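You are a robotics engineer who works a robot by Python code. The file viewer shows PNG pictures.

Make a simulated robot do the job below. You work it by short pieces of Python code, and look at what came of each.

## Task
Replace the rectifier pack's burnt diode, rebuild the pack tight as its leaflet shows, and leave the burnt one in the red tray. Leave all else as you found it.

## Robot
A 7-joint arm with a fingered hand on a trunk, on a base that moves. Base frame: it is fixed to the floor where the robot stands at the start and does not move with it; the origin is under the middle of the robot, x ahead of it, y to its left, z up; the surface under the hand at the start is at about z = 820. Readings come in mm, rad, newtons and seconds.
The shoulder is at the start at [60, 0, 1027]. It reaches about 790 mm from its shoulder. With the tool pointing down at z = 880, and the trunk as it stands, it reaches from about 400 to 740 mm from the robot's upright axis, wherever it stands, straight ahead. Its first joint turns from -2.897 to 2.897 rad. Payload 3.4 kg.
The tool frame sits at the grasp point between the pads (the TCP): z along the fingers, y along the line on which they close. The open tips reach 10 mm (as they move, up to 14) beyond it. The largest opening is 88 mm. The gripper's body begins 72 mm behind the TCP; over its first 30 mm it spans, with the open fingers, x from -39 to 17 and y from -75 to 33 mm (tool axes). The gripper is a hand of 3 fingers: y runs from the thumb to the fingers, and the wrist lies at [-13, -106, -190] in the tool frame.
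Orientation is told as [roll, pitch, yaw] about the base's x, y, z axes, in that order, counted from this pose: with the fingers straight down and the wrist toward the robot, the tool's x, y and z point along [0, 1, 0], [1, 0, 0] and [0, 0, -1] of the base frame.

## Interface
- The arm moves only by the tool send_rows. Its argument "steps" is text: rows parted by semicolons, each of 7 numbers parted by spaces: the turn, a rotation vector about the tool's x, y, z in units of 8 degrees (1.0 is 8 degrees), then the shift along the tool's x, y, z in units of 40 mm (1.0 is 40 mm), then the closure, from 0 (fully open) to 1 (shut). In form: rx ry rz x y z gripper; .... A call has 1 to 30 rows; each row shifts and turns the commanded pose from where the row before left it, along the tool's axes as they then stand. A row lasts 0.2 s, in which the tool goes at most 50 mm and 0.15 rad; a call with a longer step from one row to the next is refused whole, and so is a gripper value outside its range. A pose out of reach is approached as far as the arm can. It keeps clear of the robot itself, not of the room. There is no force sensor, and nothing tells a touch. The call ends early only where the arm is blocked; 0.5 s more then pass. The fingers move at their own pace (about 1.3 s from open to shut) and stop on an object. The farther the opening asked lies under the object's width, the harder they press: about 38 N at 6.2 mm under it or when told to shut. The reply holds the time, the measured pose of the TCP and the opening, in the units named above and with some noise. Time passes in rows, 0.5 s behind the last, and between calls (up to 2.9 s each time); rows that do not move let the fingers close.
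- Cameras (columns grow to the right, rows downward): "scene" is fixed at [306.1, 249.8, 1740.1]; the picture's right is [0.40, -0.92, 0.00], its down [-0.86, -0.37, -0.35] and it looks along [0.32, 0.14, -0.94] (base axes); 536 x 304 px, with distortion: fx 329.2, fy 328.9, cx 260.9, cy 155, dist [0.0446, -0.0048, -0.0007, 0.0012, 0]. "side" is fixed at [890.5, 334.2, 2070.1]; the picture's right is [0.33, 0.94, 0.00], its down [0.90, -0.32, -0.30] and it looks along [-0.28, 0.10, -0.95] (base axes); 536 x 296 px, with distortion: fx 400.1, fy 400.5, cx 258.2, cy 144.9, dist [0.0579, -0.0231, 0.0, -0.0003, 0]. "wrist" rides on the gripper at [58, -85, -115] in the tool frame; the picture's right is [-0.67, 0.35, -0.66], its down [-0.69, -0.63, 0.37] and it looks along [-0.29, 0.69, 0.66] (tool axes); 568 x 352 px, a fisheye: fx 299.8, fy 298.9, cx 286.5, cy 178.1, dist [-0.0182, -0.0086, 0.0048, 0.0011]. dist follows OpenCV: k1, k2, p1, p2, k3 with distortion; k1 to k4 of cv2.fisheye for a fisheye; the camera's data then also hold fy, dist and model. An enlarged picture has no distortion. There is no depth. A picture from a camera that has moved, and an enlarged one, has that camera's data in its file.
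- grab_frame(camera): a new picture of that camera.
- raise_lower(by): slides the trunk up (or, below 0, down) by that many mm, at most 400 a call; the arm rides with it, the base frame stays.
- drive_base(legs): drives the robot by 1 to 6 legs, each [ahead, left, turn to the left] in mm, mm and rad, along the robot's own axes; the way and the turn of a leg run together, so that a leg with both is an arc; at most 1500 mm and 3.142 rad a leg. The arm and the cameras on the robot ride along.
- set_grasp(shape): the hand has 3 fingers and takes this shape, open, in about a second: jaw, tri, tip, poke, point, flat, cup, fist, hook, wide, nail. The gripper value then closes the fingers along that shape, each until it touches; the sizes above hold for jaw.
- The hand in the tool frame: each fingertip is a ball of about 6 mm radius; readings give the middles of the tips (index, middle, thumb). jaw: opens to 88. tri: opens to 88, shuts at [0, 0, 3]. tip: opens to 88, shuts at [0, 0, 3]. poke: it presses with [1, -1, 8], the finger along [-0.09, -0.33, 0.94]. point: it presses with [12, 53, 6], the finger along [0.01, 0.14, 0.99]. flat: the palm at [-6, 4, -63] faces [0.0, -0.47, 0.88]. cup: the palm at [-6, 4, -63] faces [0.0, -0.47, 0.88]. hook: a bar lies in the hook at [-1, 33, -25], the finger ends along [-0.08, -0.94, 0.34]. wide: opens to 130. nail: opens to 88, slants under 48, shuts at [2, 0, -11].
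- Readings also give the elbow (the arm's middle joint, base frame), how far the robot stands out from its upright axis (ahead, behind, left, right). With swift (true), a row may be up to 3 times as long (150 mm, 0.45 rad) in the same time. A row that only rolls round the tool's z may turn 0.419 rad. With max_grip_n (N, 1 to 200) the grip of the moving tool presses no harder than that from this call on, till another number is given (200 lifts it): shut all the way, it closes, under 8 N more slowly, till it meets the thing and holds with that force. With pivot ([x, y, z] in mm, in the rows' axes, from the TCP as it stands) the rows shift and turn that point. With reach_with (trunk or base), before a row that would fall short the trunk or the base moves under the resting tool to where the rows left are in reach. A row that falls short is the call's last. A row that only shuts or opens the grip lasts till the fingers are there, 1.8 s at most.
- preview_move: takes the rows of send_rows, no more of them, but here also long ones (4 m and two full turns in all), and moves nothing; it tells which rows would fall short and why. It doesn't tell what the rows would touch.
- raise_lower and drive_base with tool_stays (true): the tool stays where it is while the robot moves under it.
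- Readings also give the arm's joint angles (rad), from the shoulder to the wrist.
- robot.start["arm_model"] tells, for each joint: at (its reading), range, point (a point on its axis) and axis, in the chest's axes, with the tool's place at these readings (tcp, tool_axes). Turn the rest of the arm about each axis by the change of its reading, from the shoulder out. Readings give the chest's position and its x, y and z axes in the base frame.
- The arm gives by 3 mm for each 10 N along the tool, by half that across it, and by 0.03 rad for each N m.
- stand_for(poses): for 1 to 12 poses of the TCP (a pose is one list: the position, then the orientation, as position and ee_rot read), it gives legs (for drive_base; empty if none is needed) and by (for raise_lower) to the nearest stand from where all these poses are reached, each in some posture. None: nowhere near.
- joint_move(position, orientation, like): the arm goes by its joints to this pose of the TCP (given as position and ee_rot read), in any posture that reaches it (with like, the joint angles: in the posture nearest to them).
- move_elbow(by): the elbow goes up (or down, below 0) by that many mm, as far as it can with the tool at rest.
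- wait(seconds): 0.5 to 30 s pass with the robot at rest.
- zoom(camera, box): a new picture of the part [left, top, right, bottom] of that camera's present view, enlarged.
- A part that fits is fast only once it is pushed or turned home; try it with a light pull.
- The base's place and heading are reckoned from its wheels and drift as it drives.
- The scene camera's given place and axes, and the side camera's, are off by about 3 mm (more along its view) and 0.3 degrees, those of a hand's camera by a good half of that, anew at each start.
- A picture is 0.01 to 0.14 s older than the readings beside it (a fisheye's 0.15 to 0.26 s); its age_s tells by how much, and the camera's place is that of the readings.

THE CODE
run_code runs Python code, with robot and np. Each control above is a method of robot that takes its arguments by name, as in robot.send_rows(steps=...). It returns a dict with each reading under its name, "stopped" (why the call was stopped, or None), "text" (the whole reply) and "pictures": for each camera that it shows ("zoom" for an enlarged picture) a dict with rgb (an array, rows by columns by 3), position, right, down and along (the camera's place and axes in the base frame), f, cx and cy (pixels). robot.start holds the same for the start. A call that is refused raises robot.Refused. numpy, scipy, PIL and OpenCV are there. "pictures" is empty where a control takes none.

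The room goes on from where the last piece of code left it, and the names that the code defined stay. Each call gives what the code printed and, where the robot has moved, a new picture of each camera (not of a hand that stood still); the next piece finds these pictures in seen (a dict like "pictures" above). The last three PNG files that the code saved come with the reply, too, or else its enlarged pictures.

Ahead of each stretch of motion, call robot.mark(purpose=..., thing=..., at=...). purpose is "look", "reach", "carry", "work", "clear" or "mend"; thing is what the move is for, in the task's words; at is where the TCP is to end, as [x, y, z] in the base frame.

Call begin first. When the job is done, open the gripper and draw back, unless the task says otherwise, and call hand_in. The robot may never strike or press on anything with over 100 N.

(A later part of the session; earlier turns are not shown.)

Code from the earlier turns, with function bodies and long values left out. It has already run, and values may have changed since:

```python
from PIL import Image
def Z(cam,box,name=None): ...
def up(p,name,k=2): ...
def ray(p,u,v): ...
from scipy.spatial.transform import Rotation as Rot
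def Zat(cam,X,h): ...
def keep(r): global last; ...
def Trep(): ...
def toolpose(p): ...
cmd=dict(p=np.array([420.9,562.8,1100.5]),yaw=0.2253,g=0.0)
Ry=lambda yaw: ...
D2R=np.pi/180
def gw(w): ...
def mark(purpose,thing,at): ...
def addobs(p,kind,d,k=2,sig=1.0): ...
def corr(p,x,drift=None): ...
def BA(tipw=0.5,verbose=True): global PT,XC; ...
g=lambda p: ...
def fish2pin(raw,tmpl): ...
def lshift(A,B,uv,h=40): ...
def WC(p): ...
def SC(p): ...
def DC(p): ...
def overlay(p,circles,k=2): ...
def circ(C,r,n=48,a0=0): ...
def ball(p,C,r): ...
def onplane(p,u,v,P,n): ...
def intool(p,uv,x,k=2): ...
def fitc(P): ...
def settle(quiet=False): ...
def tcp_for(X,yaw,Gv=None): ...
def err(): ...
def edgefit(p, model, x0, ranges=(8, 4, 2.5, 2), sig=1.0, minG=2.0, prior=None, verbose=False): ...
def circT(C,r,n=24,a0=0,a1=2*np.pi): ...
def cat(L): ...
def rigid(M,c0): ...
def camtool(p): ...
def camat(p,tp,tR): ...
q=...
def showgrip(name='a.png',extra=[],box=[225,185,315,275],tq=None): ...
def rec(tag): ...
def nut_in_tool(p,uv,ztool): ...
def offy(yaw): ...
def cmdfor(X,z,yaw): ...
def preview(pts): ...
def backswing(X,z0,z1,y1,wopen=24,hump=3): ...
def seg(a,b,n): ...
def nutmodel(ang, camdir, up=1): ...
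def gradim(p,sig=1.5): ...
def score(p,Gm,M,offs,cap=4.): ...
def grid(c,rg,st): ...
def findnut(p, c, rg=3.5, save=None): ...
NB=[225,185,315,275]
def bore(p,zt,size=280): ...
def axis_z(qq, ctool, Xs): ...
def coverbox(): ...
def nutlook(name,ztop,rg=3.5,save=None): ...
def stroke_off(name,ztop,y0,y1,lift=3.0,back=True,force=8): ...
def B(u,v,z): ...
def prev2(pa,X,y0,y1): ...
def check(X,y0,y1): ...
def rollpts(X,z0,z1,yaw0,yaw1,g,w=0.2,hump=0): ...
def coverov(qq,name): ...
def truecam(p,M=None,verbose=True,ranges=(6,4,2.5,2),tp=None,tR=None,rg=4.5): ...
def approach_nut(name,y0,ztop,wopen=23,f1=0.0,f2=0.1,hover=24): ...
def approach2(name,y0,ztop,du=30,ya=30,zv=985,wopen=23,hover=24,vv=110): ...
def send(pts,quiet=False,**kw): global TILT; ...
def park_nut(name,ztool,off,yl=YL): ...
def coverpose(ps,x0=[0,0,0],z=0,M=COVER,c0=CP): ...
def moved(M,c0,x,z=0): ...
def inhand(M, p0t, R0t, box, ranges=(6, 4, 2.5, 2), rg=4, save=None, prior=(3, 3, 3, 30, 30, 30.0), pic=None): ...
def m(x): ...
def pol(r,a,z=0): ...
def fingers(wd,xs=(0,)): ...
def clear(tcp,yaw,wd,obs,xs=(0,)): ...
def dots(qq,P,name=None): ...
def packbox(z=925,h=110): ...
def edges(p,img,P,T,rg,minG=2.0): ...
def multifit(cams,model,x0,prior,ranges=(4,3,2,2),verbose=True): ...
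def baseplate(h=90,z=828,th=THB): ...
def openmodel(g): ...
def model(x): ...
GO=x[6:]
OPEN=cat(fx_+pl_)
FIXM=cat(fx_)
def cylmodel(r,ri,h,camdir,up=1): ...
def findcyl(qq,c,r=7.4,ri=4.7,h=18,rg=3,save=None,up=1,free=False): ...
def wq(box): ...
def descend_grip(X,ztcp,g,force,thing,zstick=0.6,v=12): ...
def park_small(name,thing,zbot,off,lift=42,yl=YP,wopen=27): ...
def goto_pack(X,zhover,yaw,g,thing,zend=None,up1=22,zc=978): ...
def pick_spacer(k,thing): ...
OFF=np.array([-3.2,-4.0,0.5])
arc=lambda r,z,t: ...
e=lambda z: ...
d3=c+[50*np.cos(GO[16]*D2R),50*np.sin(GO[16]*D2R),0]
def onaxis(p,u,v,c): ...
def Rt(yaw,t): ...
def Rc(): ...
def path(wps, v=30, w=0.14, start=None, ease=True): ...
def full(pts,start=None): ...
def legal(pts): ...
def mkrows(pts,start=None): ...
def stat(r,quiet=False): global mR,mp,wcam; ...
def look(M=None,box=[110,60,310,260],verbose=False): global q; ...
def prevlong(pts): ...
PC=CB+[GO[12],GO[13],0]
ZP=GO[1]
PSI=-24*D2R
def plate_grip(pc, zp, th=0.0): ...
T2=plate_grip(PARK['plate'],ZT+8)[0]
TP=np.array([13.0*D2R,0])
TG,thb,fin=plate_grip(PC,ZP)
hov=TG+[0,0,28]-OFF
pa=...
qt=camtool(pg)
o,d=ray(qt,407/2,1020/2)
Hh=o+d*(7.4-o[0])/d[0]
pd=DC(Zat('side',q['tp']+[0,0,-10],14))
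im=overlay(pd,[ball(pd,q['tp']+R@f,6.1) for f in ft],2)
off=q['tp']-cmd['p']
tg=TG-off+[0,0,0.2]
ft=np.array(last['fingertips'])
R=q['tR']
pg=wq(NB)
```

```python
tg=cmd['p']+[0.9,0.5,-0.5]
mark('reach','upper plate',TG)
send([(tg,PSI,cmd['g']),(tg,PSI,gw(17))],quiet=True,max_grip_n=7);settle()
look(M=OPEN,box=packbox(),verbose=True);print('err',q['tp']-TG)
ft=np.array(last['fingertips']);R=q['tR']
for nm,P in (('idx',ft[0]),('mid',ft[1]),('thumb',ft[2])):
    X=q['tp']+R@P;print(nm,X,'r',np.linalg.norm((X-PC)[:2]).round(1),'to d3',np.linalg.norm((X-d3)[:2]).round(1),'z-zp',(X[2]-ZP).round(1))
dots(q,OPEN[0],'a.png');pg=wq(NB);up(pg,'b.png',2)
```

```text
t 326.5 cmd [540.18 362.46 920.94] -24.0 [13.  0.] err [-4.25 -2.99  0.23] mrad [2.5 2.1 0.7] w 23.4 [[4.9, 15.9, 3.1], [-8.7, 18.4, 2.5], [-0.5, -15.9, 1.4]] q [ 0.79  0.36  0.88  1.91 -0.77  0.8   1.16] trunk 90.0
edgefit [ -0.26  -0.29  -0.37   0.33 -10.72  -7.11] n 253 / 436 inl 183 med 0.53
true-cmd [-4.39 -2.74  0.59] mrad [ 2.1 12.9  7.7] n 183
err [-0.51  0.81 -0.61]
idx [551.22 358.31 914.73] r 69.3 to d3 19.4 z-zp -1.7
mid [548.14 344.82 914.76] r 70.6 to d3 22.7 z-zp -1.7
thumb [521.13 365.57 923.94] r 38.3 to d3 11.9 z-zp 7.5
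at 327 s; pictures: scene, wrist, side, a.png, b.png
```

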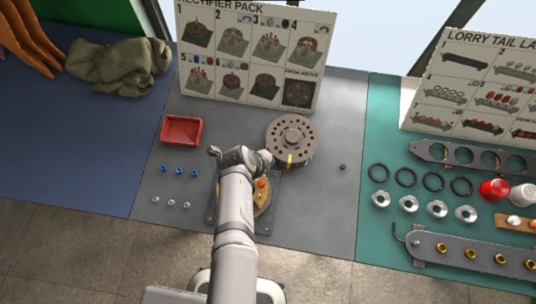

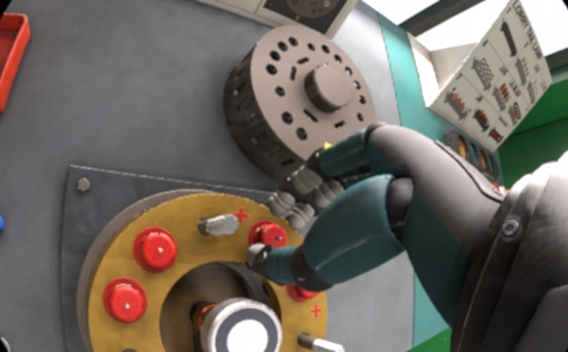

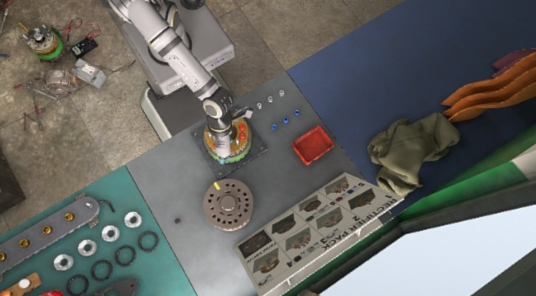

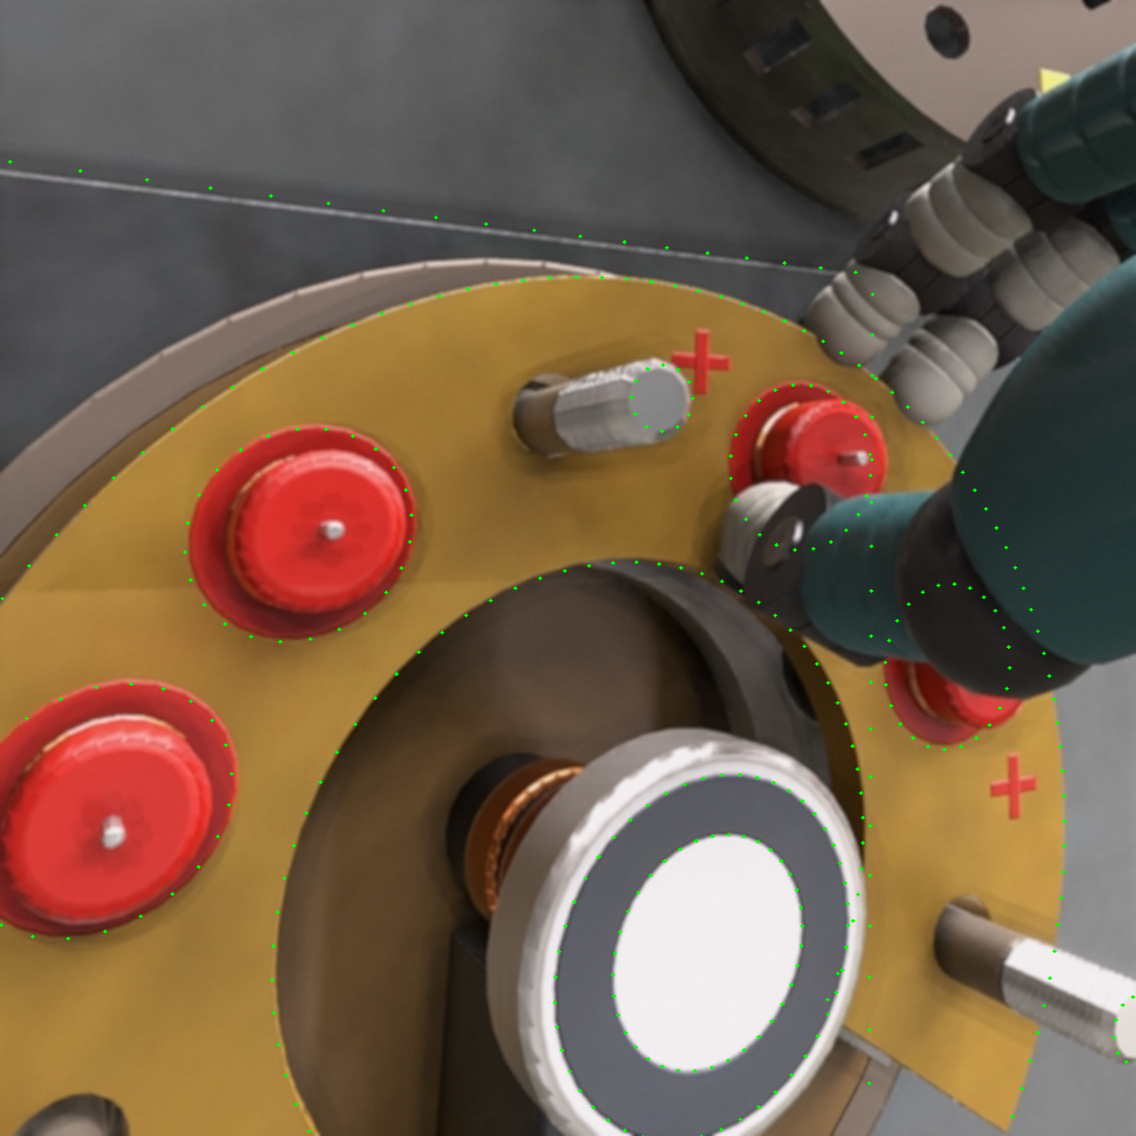

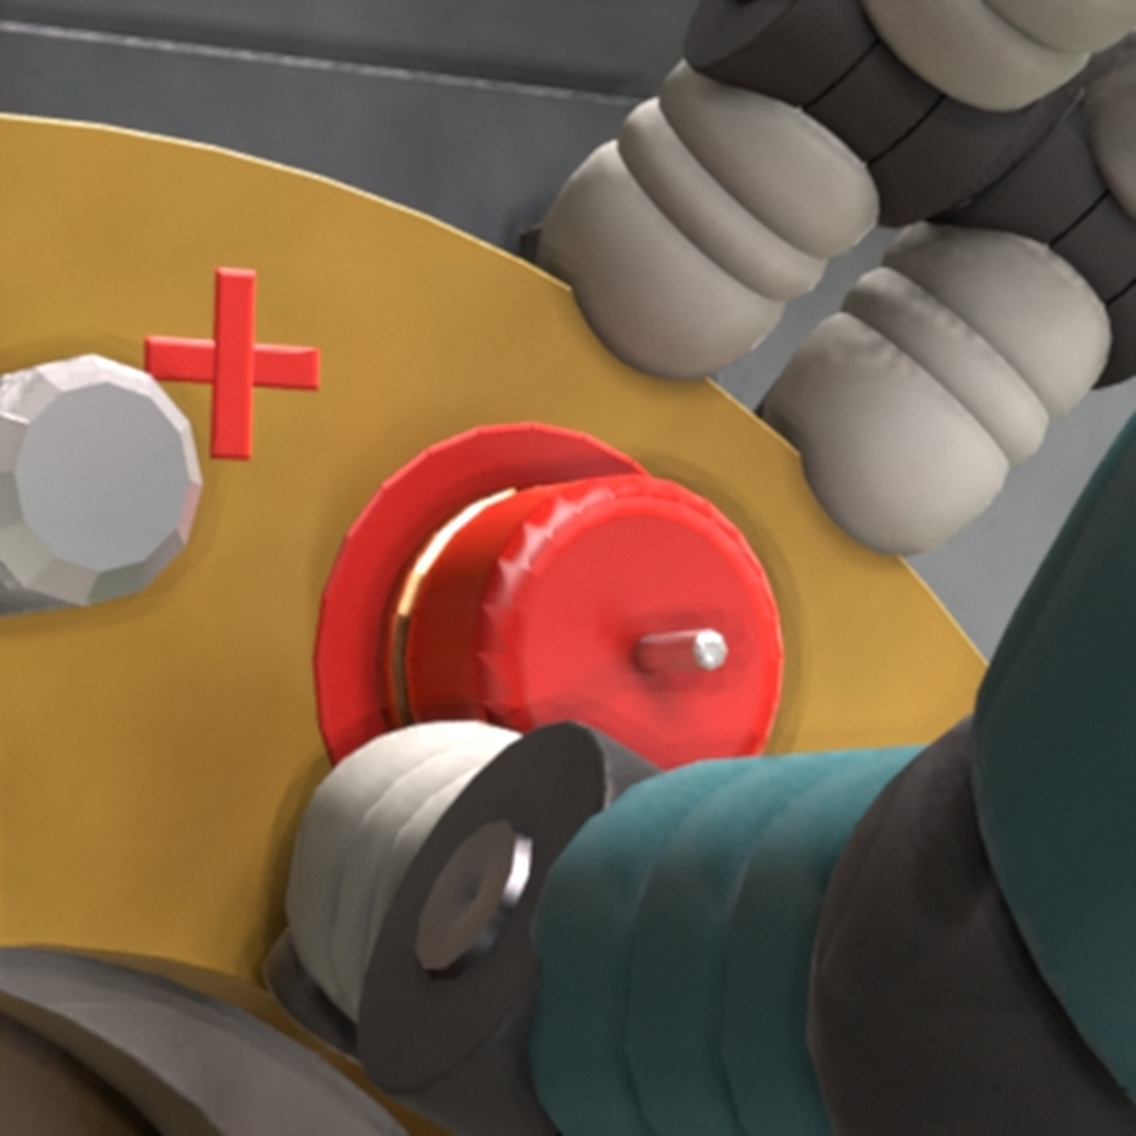

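```python
def platemodel():
    o=np.zeros(3);a=GO[14:18]
    parts=[circT(o,65.88,90,-110*D2R,136*D2R),circT(o,32.84,50,-110*D2R,136*D2R)]+[circT([50*np.cos(t*D2R),50*np.sin(t*D2R),0.1],10.35,24) for t in a]
    for an in (-111.6,137.55):
        e=np.array([np.cos(an*D2R),np.sin(an*D2R),0]);parts.append((np.linspace(35,64,12)[:,None]*e,np.tile(e,(12,1))))
    return np.vstack([p[0] for p in parts]),np.vstack([p[1] for p in parts])
PLM=platemodel();PBOX=[70,150,350,352]
def plate_inhand(save=None,rg=3):
    global PLt,PLR
    PLt,PLR,p=inhand(PLM,PLt,PLR,PBOX,save=save,rg=rg,prior=(3,3,3,40,40,40.));return PLt,PLR
PLR=q['tR'].T;PLt=PLR@(PC+[0,0,ZP]-q['tp'])
plate_inhand();PL0=(PLt.copy(),PLR.copy())
look(M=FIXM,box=packbox());print('plate',q['tp']+q['tR']@PLt-(PC+[0,0,ZP]),Rot.from_matrix(q['tR']@PLR).as_rotvec()*1000)
tg=cmd['p']+[0,0,12]
mark('carry','upper plate',T2)
send(path([(tg,None,None,2.5)]),quiet=True);settle()
plate_inhand('a.png');look(M=FIXM,box=packbox())
print('plate',q['tp']+q['tR']@PLt-(PC+[0,0,ZP]),Rot.from_matrix(q['tR']@PLR).as_rotvec()*1000)
up(wq(NB),'b.png',2)
```

```text
edgefit [ 0.08  0.33  0.05 11.23 -0.91 -3.5 ] n 212 / 260 inl 188 med 0.38
true-cmd [-4.34 -3.14  0.77] mrad [3.6 6.6 1.2] n 107
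plate [ 0.54 -0.33 -0.29] [ 5.92  4.11 -2.99]
t 328.6 cmd [540.18 362.46 932.94] -24.0 [13.  0.] err [-2.7  -2.98  0.43] mrad [-1.   0.   1.9] w 22.2 [[5.9, 15.2, 2.1], [-8.5, 17.6, 2.3], [0.2, -16.3, 2.2]] q [ 0.83  0.35  0.93  1.89 -0.75  0.83  1.13] trunk 90.0
edgefit [ -1.     1.81   6.01 -92.19 -20.14   3.47] n 214 / 260 inl 179 med 0.33
true-cmd [-4.01 -2.67  0.29] mrad [-2.3  4.1  0.2] n 116
plate [-0.08  0.01  5.05] [-55.96 -74.53  -2.46]
at 329 s; pictures: scene, wrist, side, a.png, b.png
```

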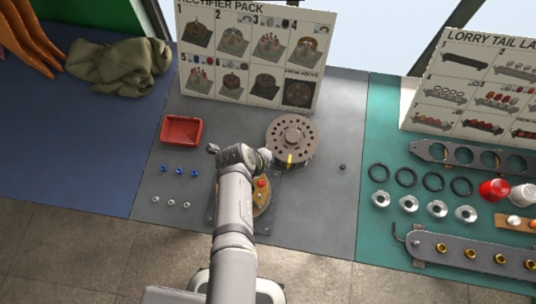

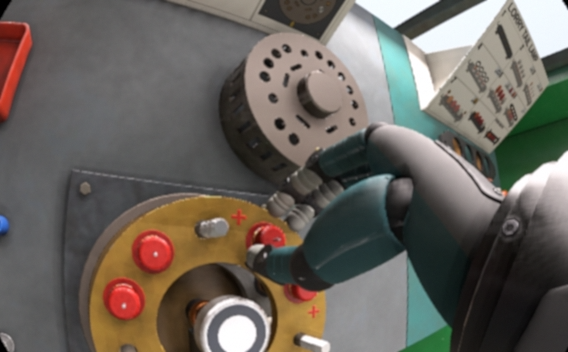

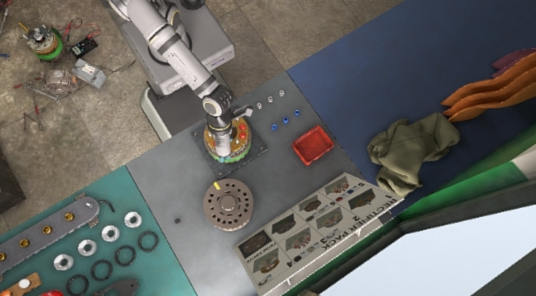

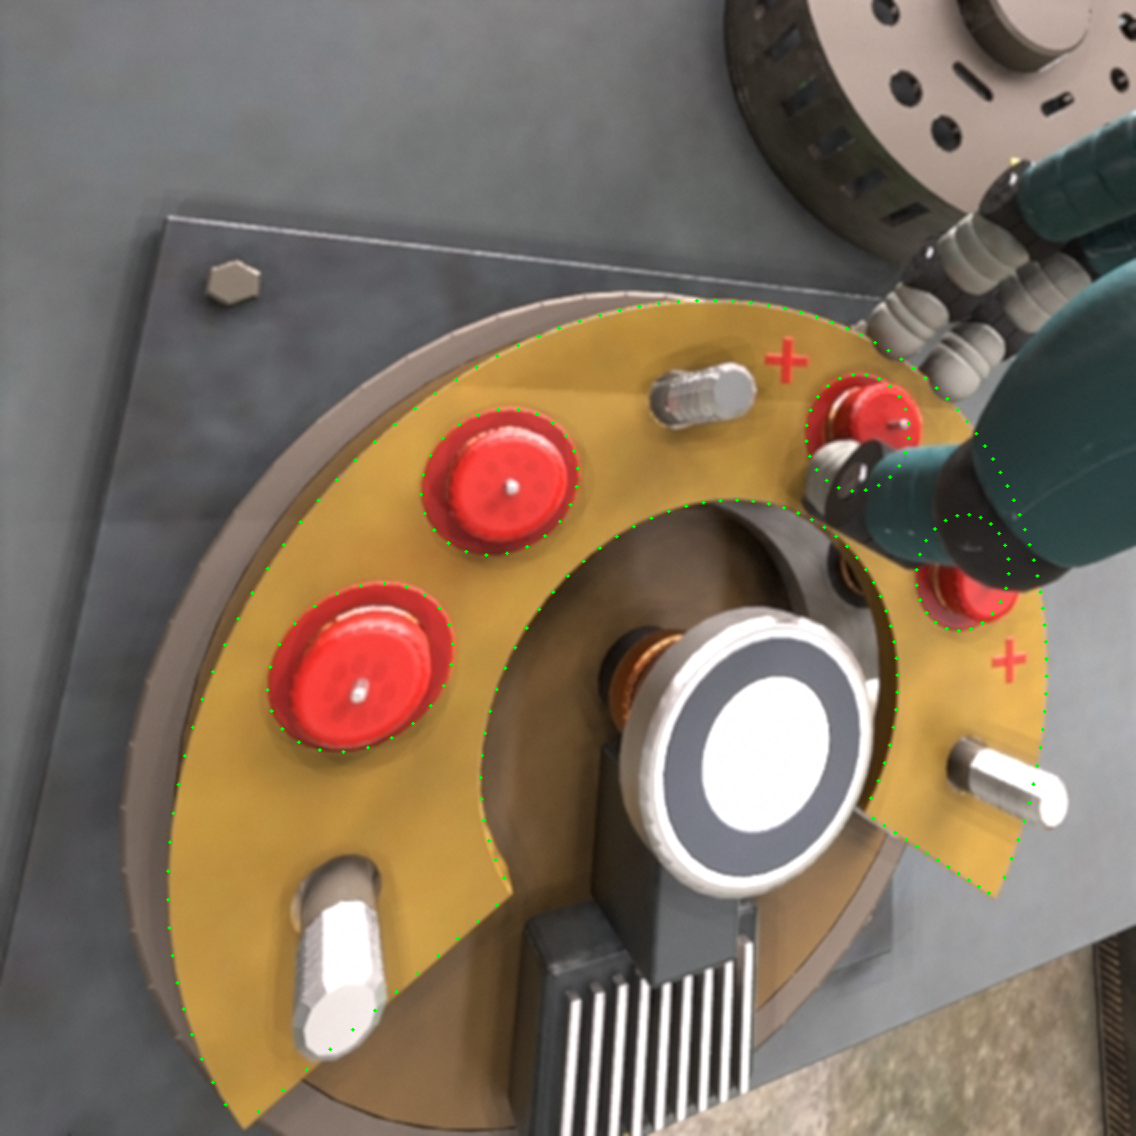

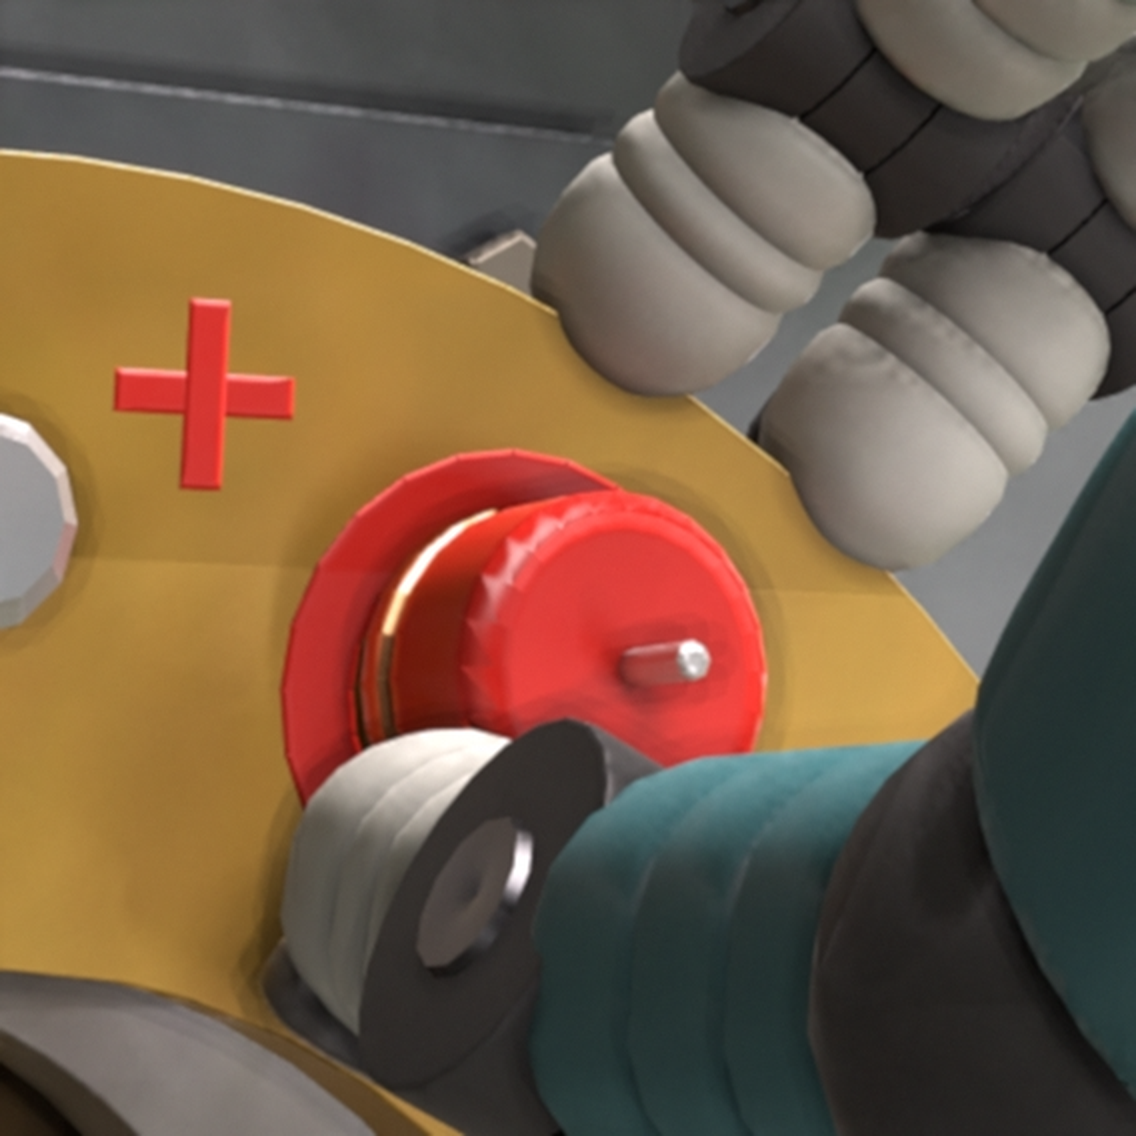

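```python
pz=Z('wrist',[235,215,300,265]);qt=camtool(pz)
def diodemodel(rt=5.9,h=10.0):
    return [circT([0,0,h],rt,24),circT([0,0,14.5],0.7,8),circT([0,0,0.3],7.4,24),circT([0,0,0.1],10.35,24)]
def inplate(P,t=None,R=None): return P@(PLR if R is None else R).T+(PLt if t is None else t)
dl=[np.array([50*np.cos(a*D2R),50*np.sin(a*D2R),0]) for a in GO[14:18]]
dots(qt,np.vstack([inplate(m[0]+dl[2]) for m in diodemodel()]),'a.png')
pz_=Z('wrist',[120,215,190,285]);qt_=camtool(pz_)
dots(qt_,np.vstack([inplate(m[0]+dl[1]) for m in diodemodel()]),'b.png')
X=q['tp']+q['tR']@inplate(dl[2])
pd=DC(Zat('side',X,24));up(pd,'c.png',2)
```

```text
at 329 s; pictures: a.png, b.png, c.png
```

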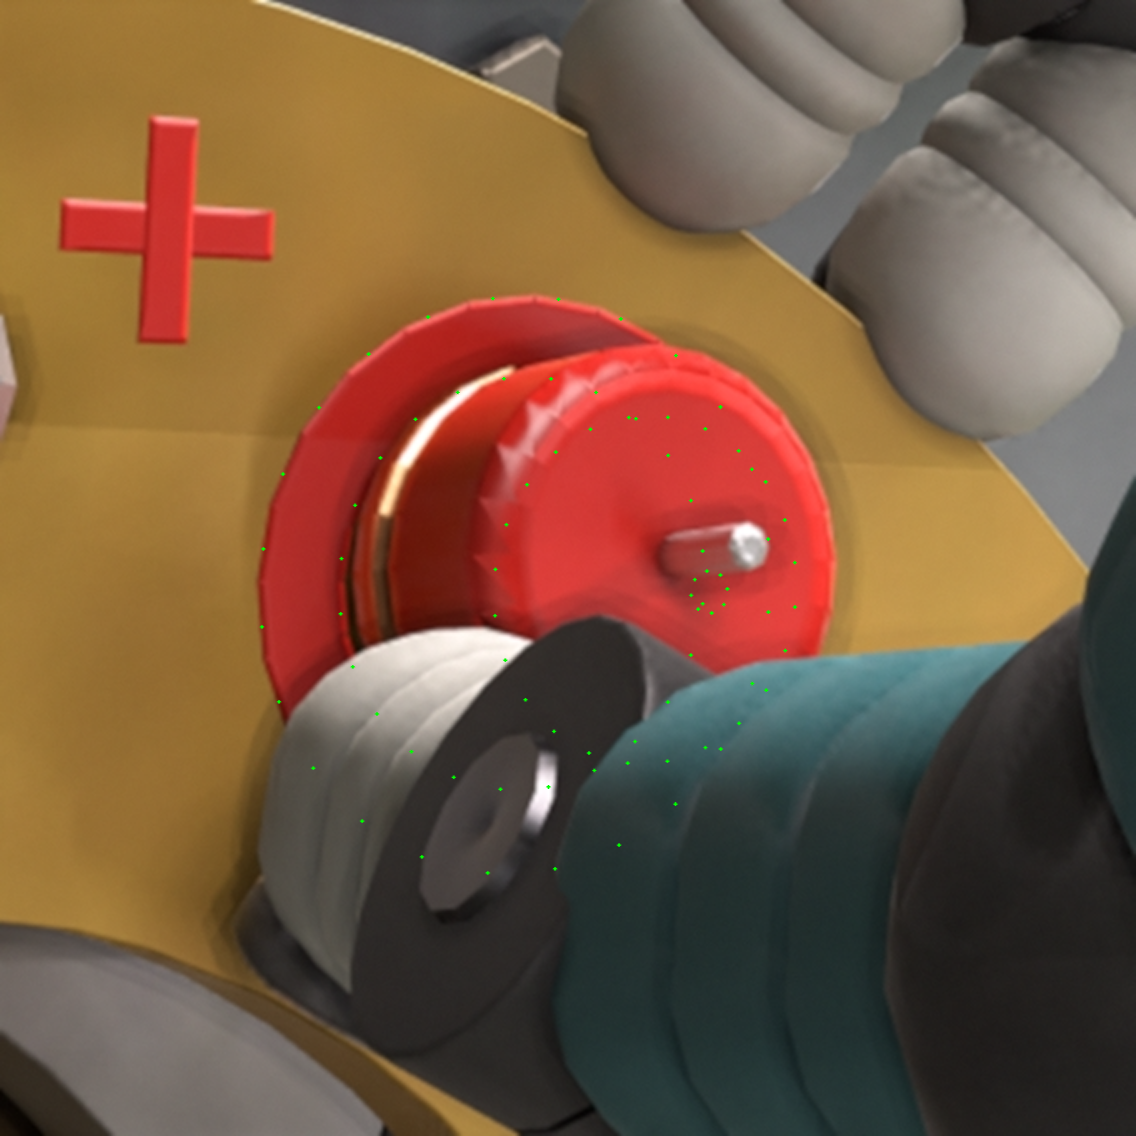

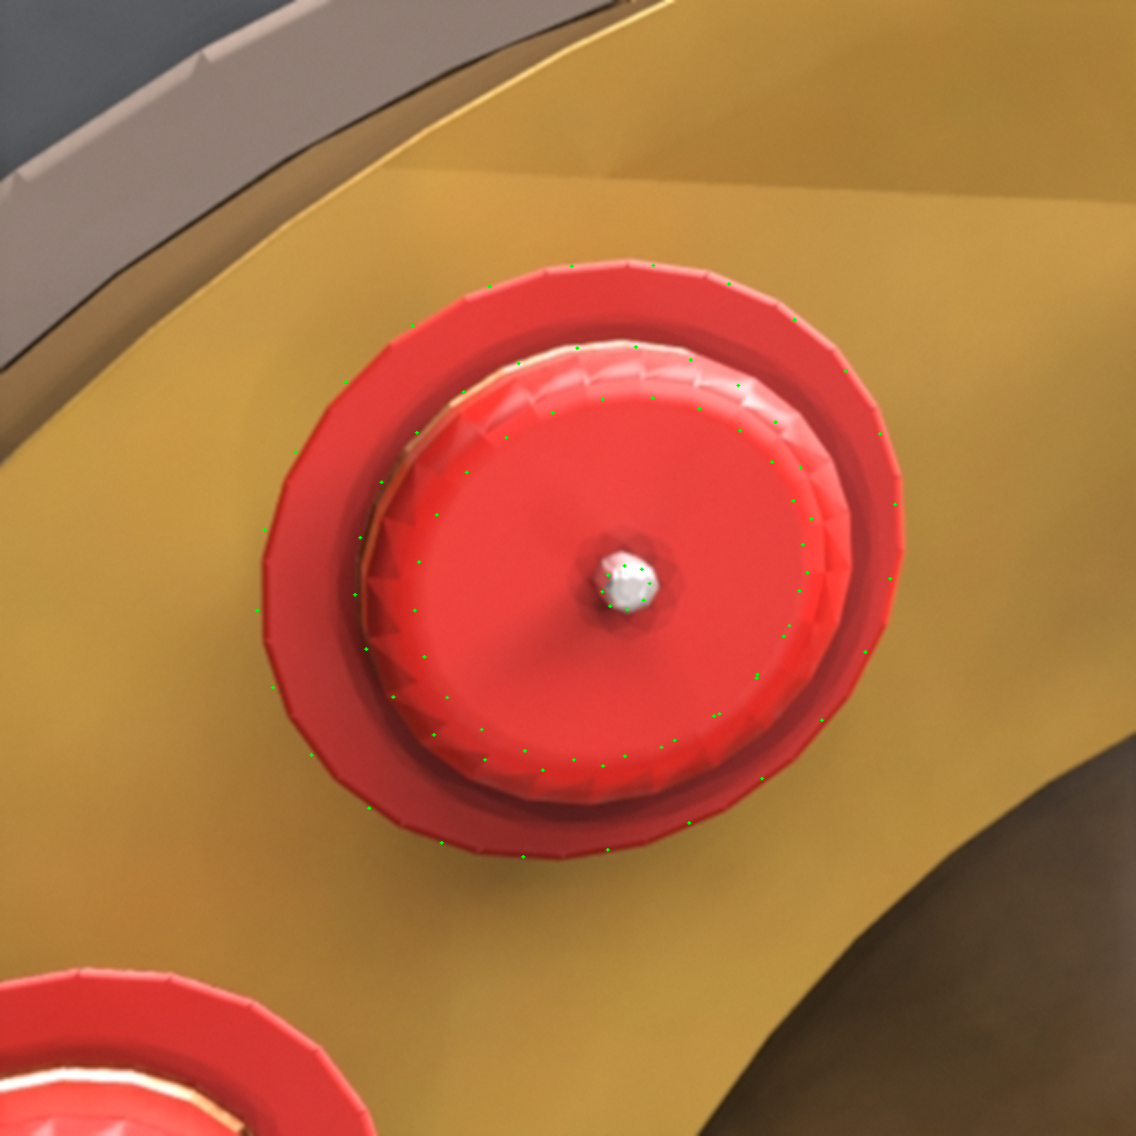

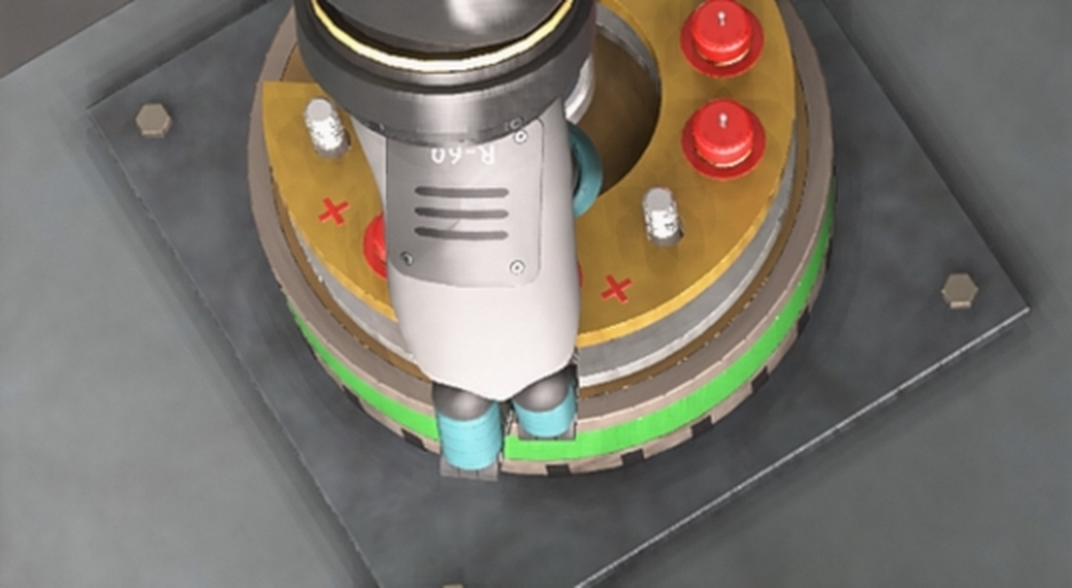

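```python
tg=cmd['p']-[0,0,12.6]
mark('mend','upper plate',TG)
send(path([(tg,None,None,2.5)])+[(tg,PSI,cmd['g'])],quiet=True)
send([(tg,PSI,gw(32))],quiet=True);settle()
PLt,PLR=PL0[0].copy(),PL0[1].copy()
plate_inhand('a.png');look(M=FIXM,box=packbox())
print('plate',q['tp']+q['tR']@PLt-(PC+[0,0,ZP]),Rot.from_matrix(q['tR']@PLR).as_rotvec()*1000)
pz=Z('wrist',[235,215,300,265]);qt=camtool(pz)
dots(qt,np.vstack([inplate(m[0]+dl[2]) for m in diodemodel()]),'b.png')
pz=Z('wrist',[215,215,355,335]);qth=camtool(pz);up(pz,'c.png',2)
```

```text
t 332.6 cmd [540.18 362.46 920.34] -24.0 [13.  0.] err [-3.64 -3.29  0.57] mrad [ 0.4 -2.   1.6] w 32.3 [[5.3, 21.9, 2.9], [-10.4, 21.6, 3.1], [0.2, -23.4, 2.2]] q [ 0.8   0.37  0.9   1.9  -0.78  0.81  1.17] trunk 90.0
edgefit [ 0.17 -0.41 -0.8  -6.75  2.45 -1.37] n 204 / 260 inl 175 med 0.45
true-cmd [-3.47 -3.27  0.7 ] mrad [ 1.6 -2.1  3.7] n 103
plate [ 0.09 -0.05 -0.29] [  3.67 -11.88   0.36]
at 333 s; pictures: scene, wrist, side, a.png, b.png, c.png
```

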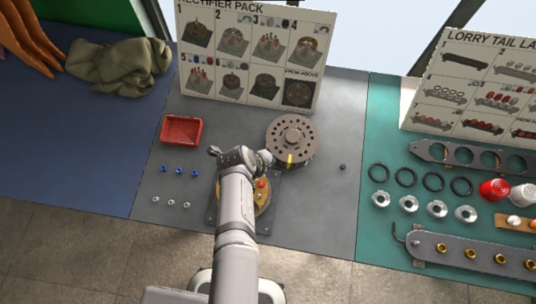

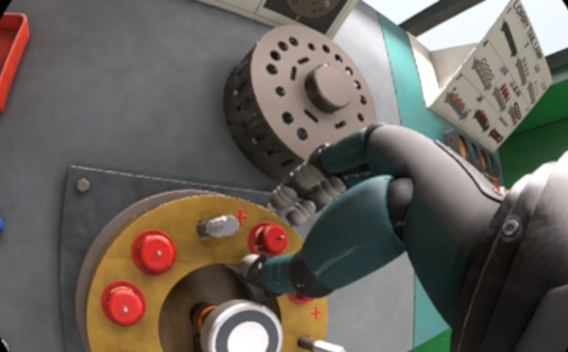

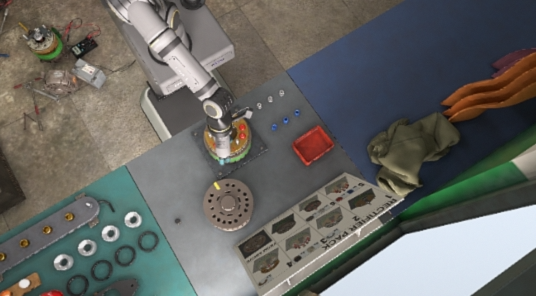

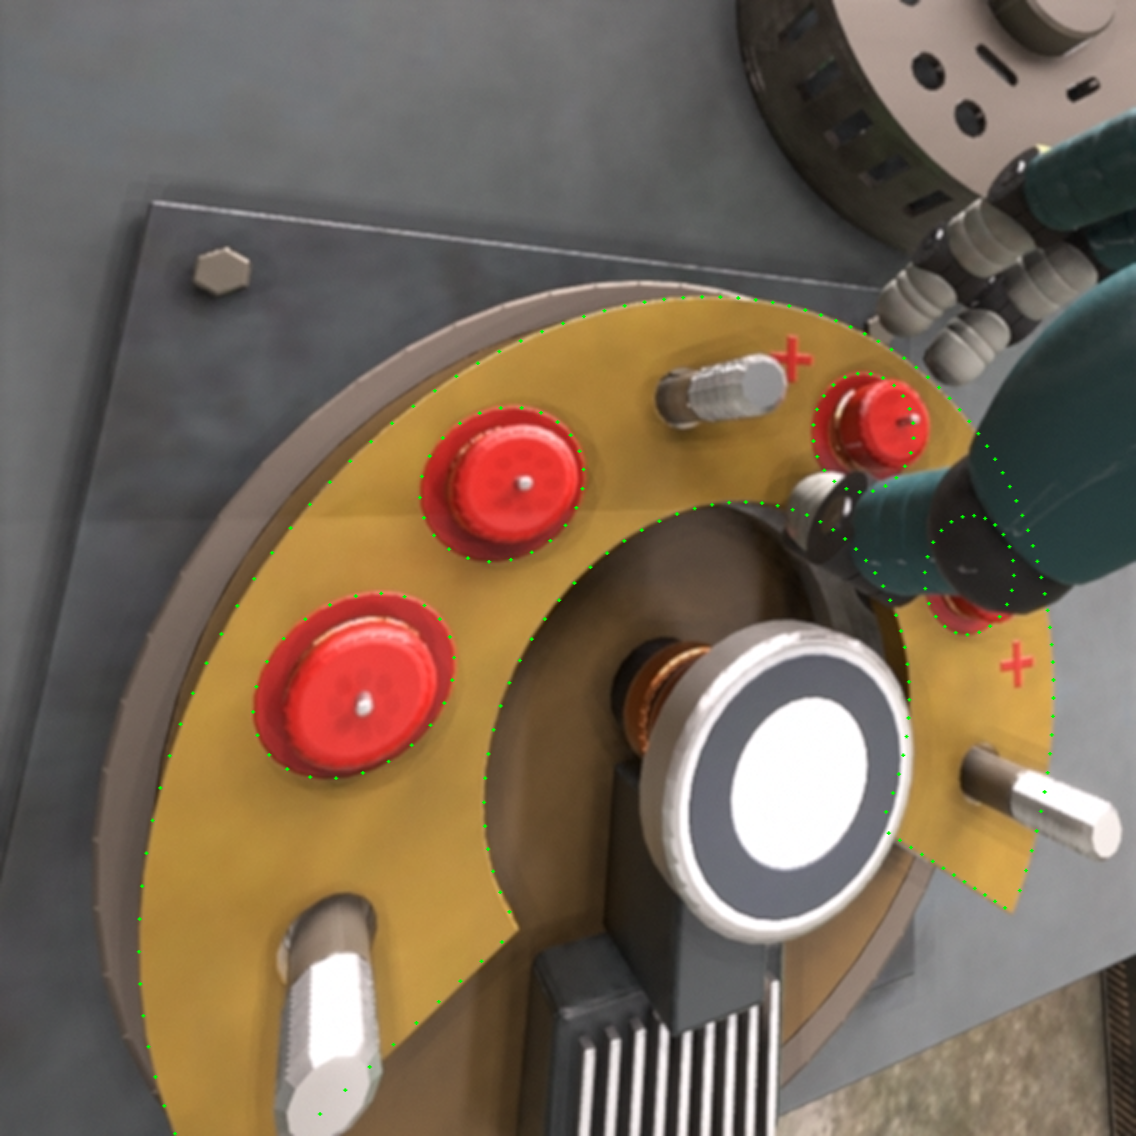

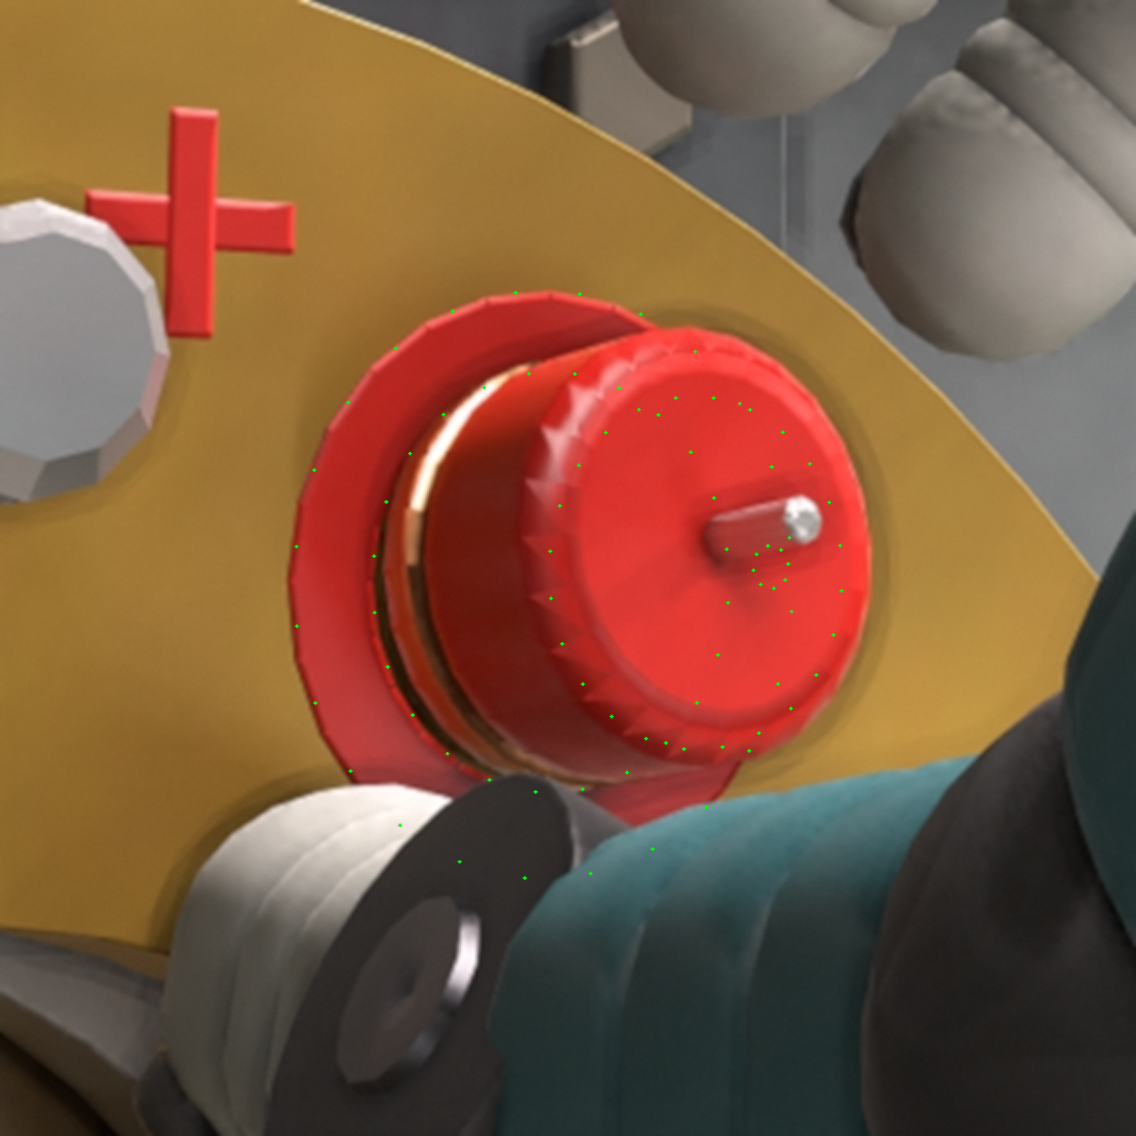

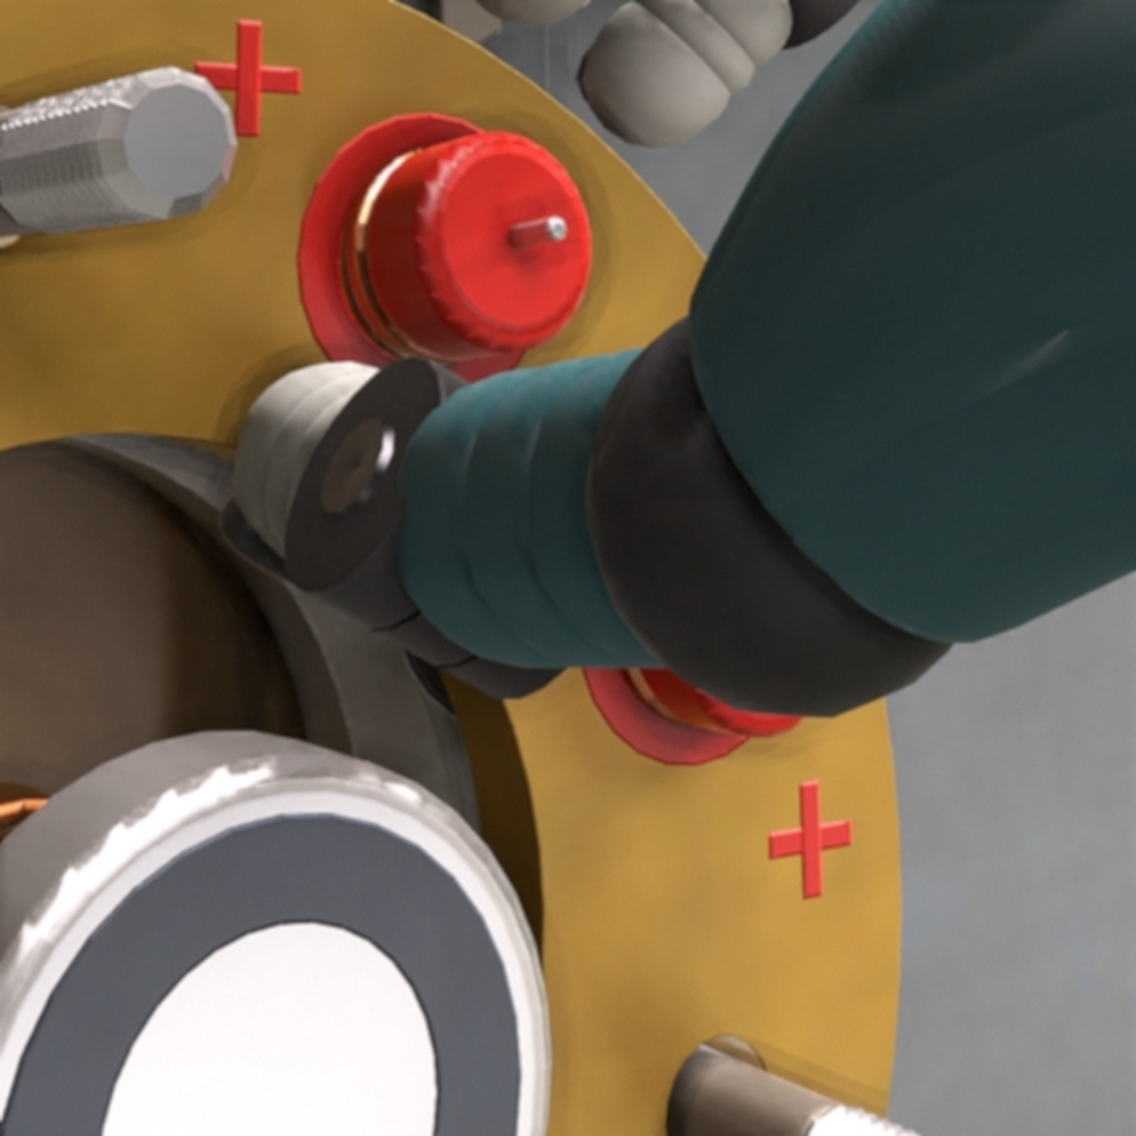

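```python
e=np.array([np.cos(PSI),np.sin(PSI),0]);THM=np.array([0.2,-23.2,2.7]);off=np.array([-3.5,-3.3,0.7])
th2cmd=lambda X:X-Rc()@THM-off
A0=th2cmd(d3-5.2*e+[0,0,ZP+20.5]);A1=th2cmd(d3-5.2*e+[0,0,ZP+18]);A2=th2cmd(d3-7.0*e+[0,0,ZP+15.5]);A3=A2-[0,0,2.0]
p0=cmd['p'].copy();print(A0-p0,A3-p0)
mark('mend','red diode',A3+off)
send(path([(p0+[0,0,9],None,None,6),(p0*[1,1,0]+(A0-p0)*[.3,.3,0]+[0,0,A0[2]+0.5],None,None,6),(A0+[0,0,0.5],None,None,6),(A1,None,None,2.5),(A2,None,None,1.5),(A3,None,None,1.5)]),quiet=True);settle()
look(M=FIXM,box=packbox());PLR=q['tR'].T;PLt=PLR@(PC+[0,0,ZP]-q['tp']);plate_inhand('a.png')
print('plate',q['tp']+q['tR']@PLt-(PC+[0,0,ZP]),Rot.from_matrix(q['tR']@PLR).as_rotvec()*1000)
pz=Z('wrist',[205,235,280,295]);qt=camtool(pz)
dots(qt,np.vstack([inplate(m[0]+dl[2]) for m in diodemodel()]),'b.png')
```

```text
[11.7  -5.85 13.33] [10.05 -5.12  6.33]
t 335.3 cmd [550.23 357.34 926.66] -24.0 [13.  0.] err [-2.65 -4.19  2.53] mrad [0.2 2.2 1.4] w 32.2 [[5.3, 21.9, 2.9], [-10.4, 21.6, 3.1], [-0.4, -23.2, 1.6]] q [ 0.8   0.39  0.89  1.85 -0.77  0.84  1.12] trunk 90.0
true-cmd [-2.81 -3.34  2.64] mrad [1.2 7.6 0.3] n 94
edgefit [ 0.36 -0.06 -0.68 23.9   8.36  1.74] n 217 / 260 inl 187 med 0.41
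plate [ 0.14 -0.28  0.64] [16.77 18.69 -3.68]
at 335 s; pictures: scene, wrist, side, a.png, b.png
```

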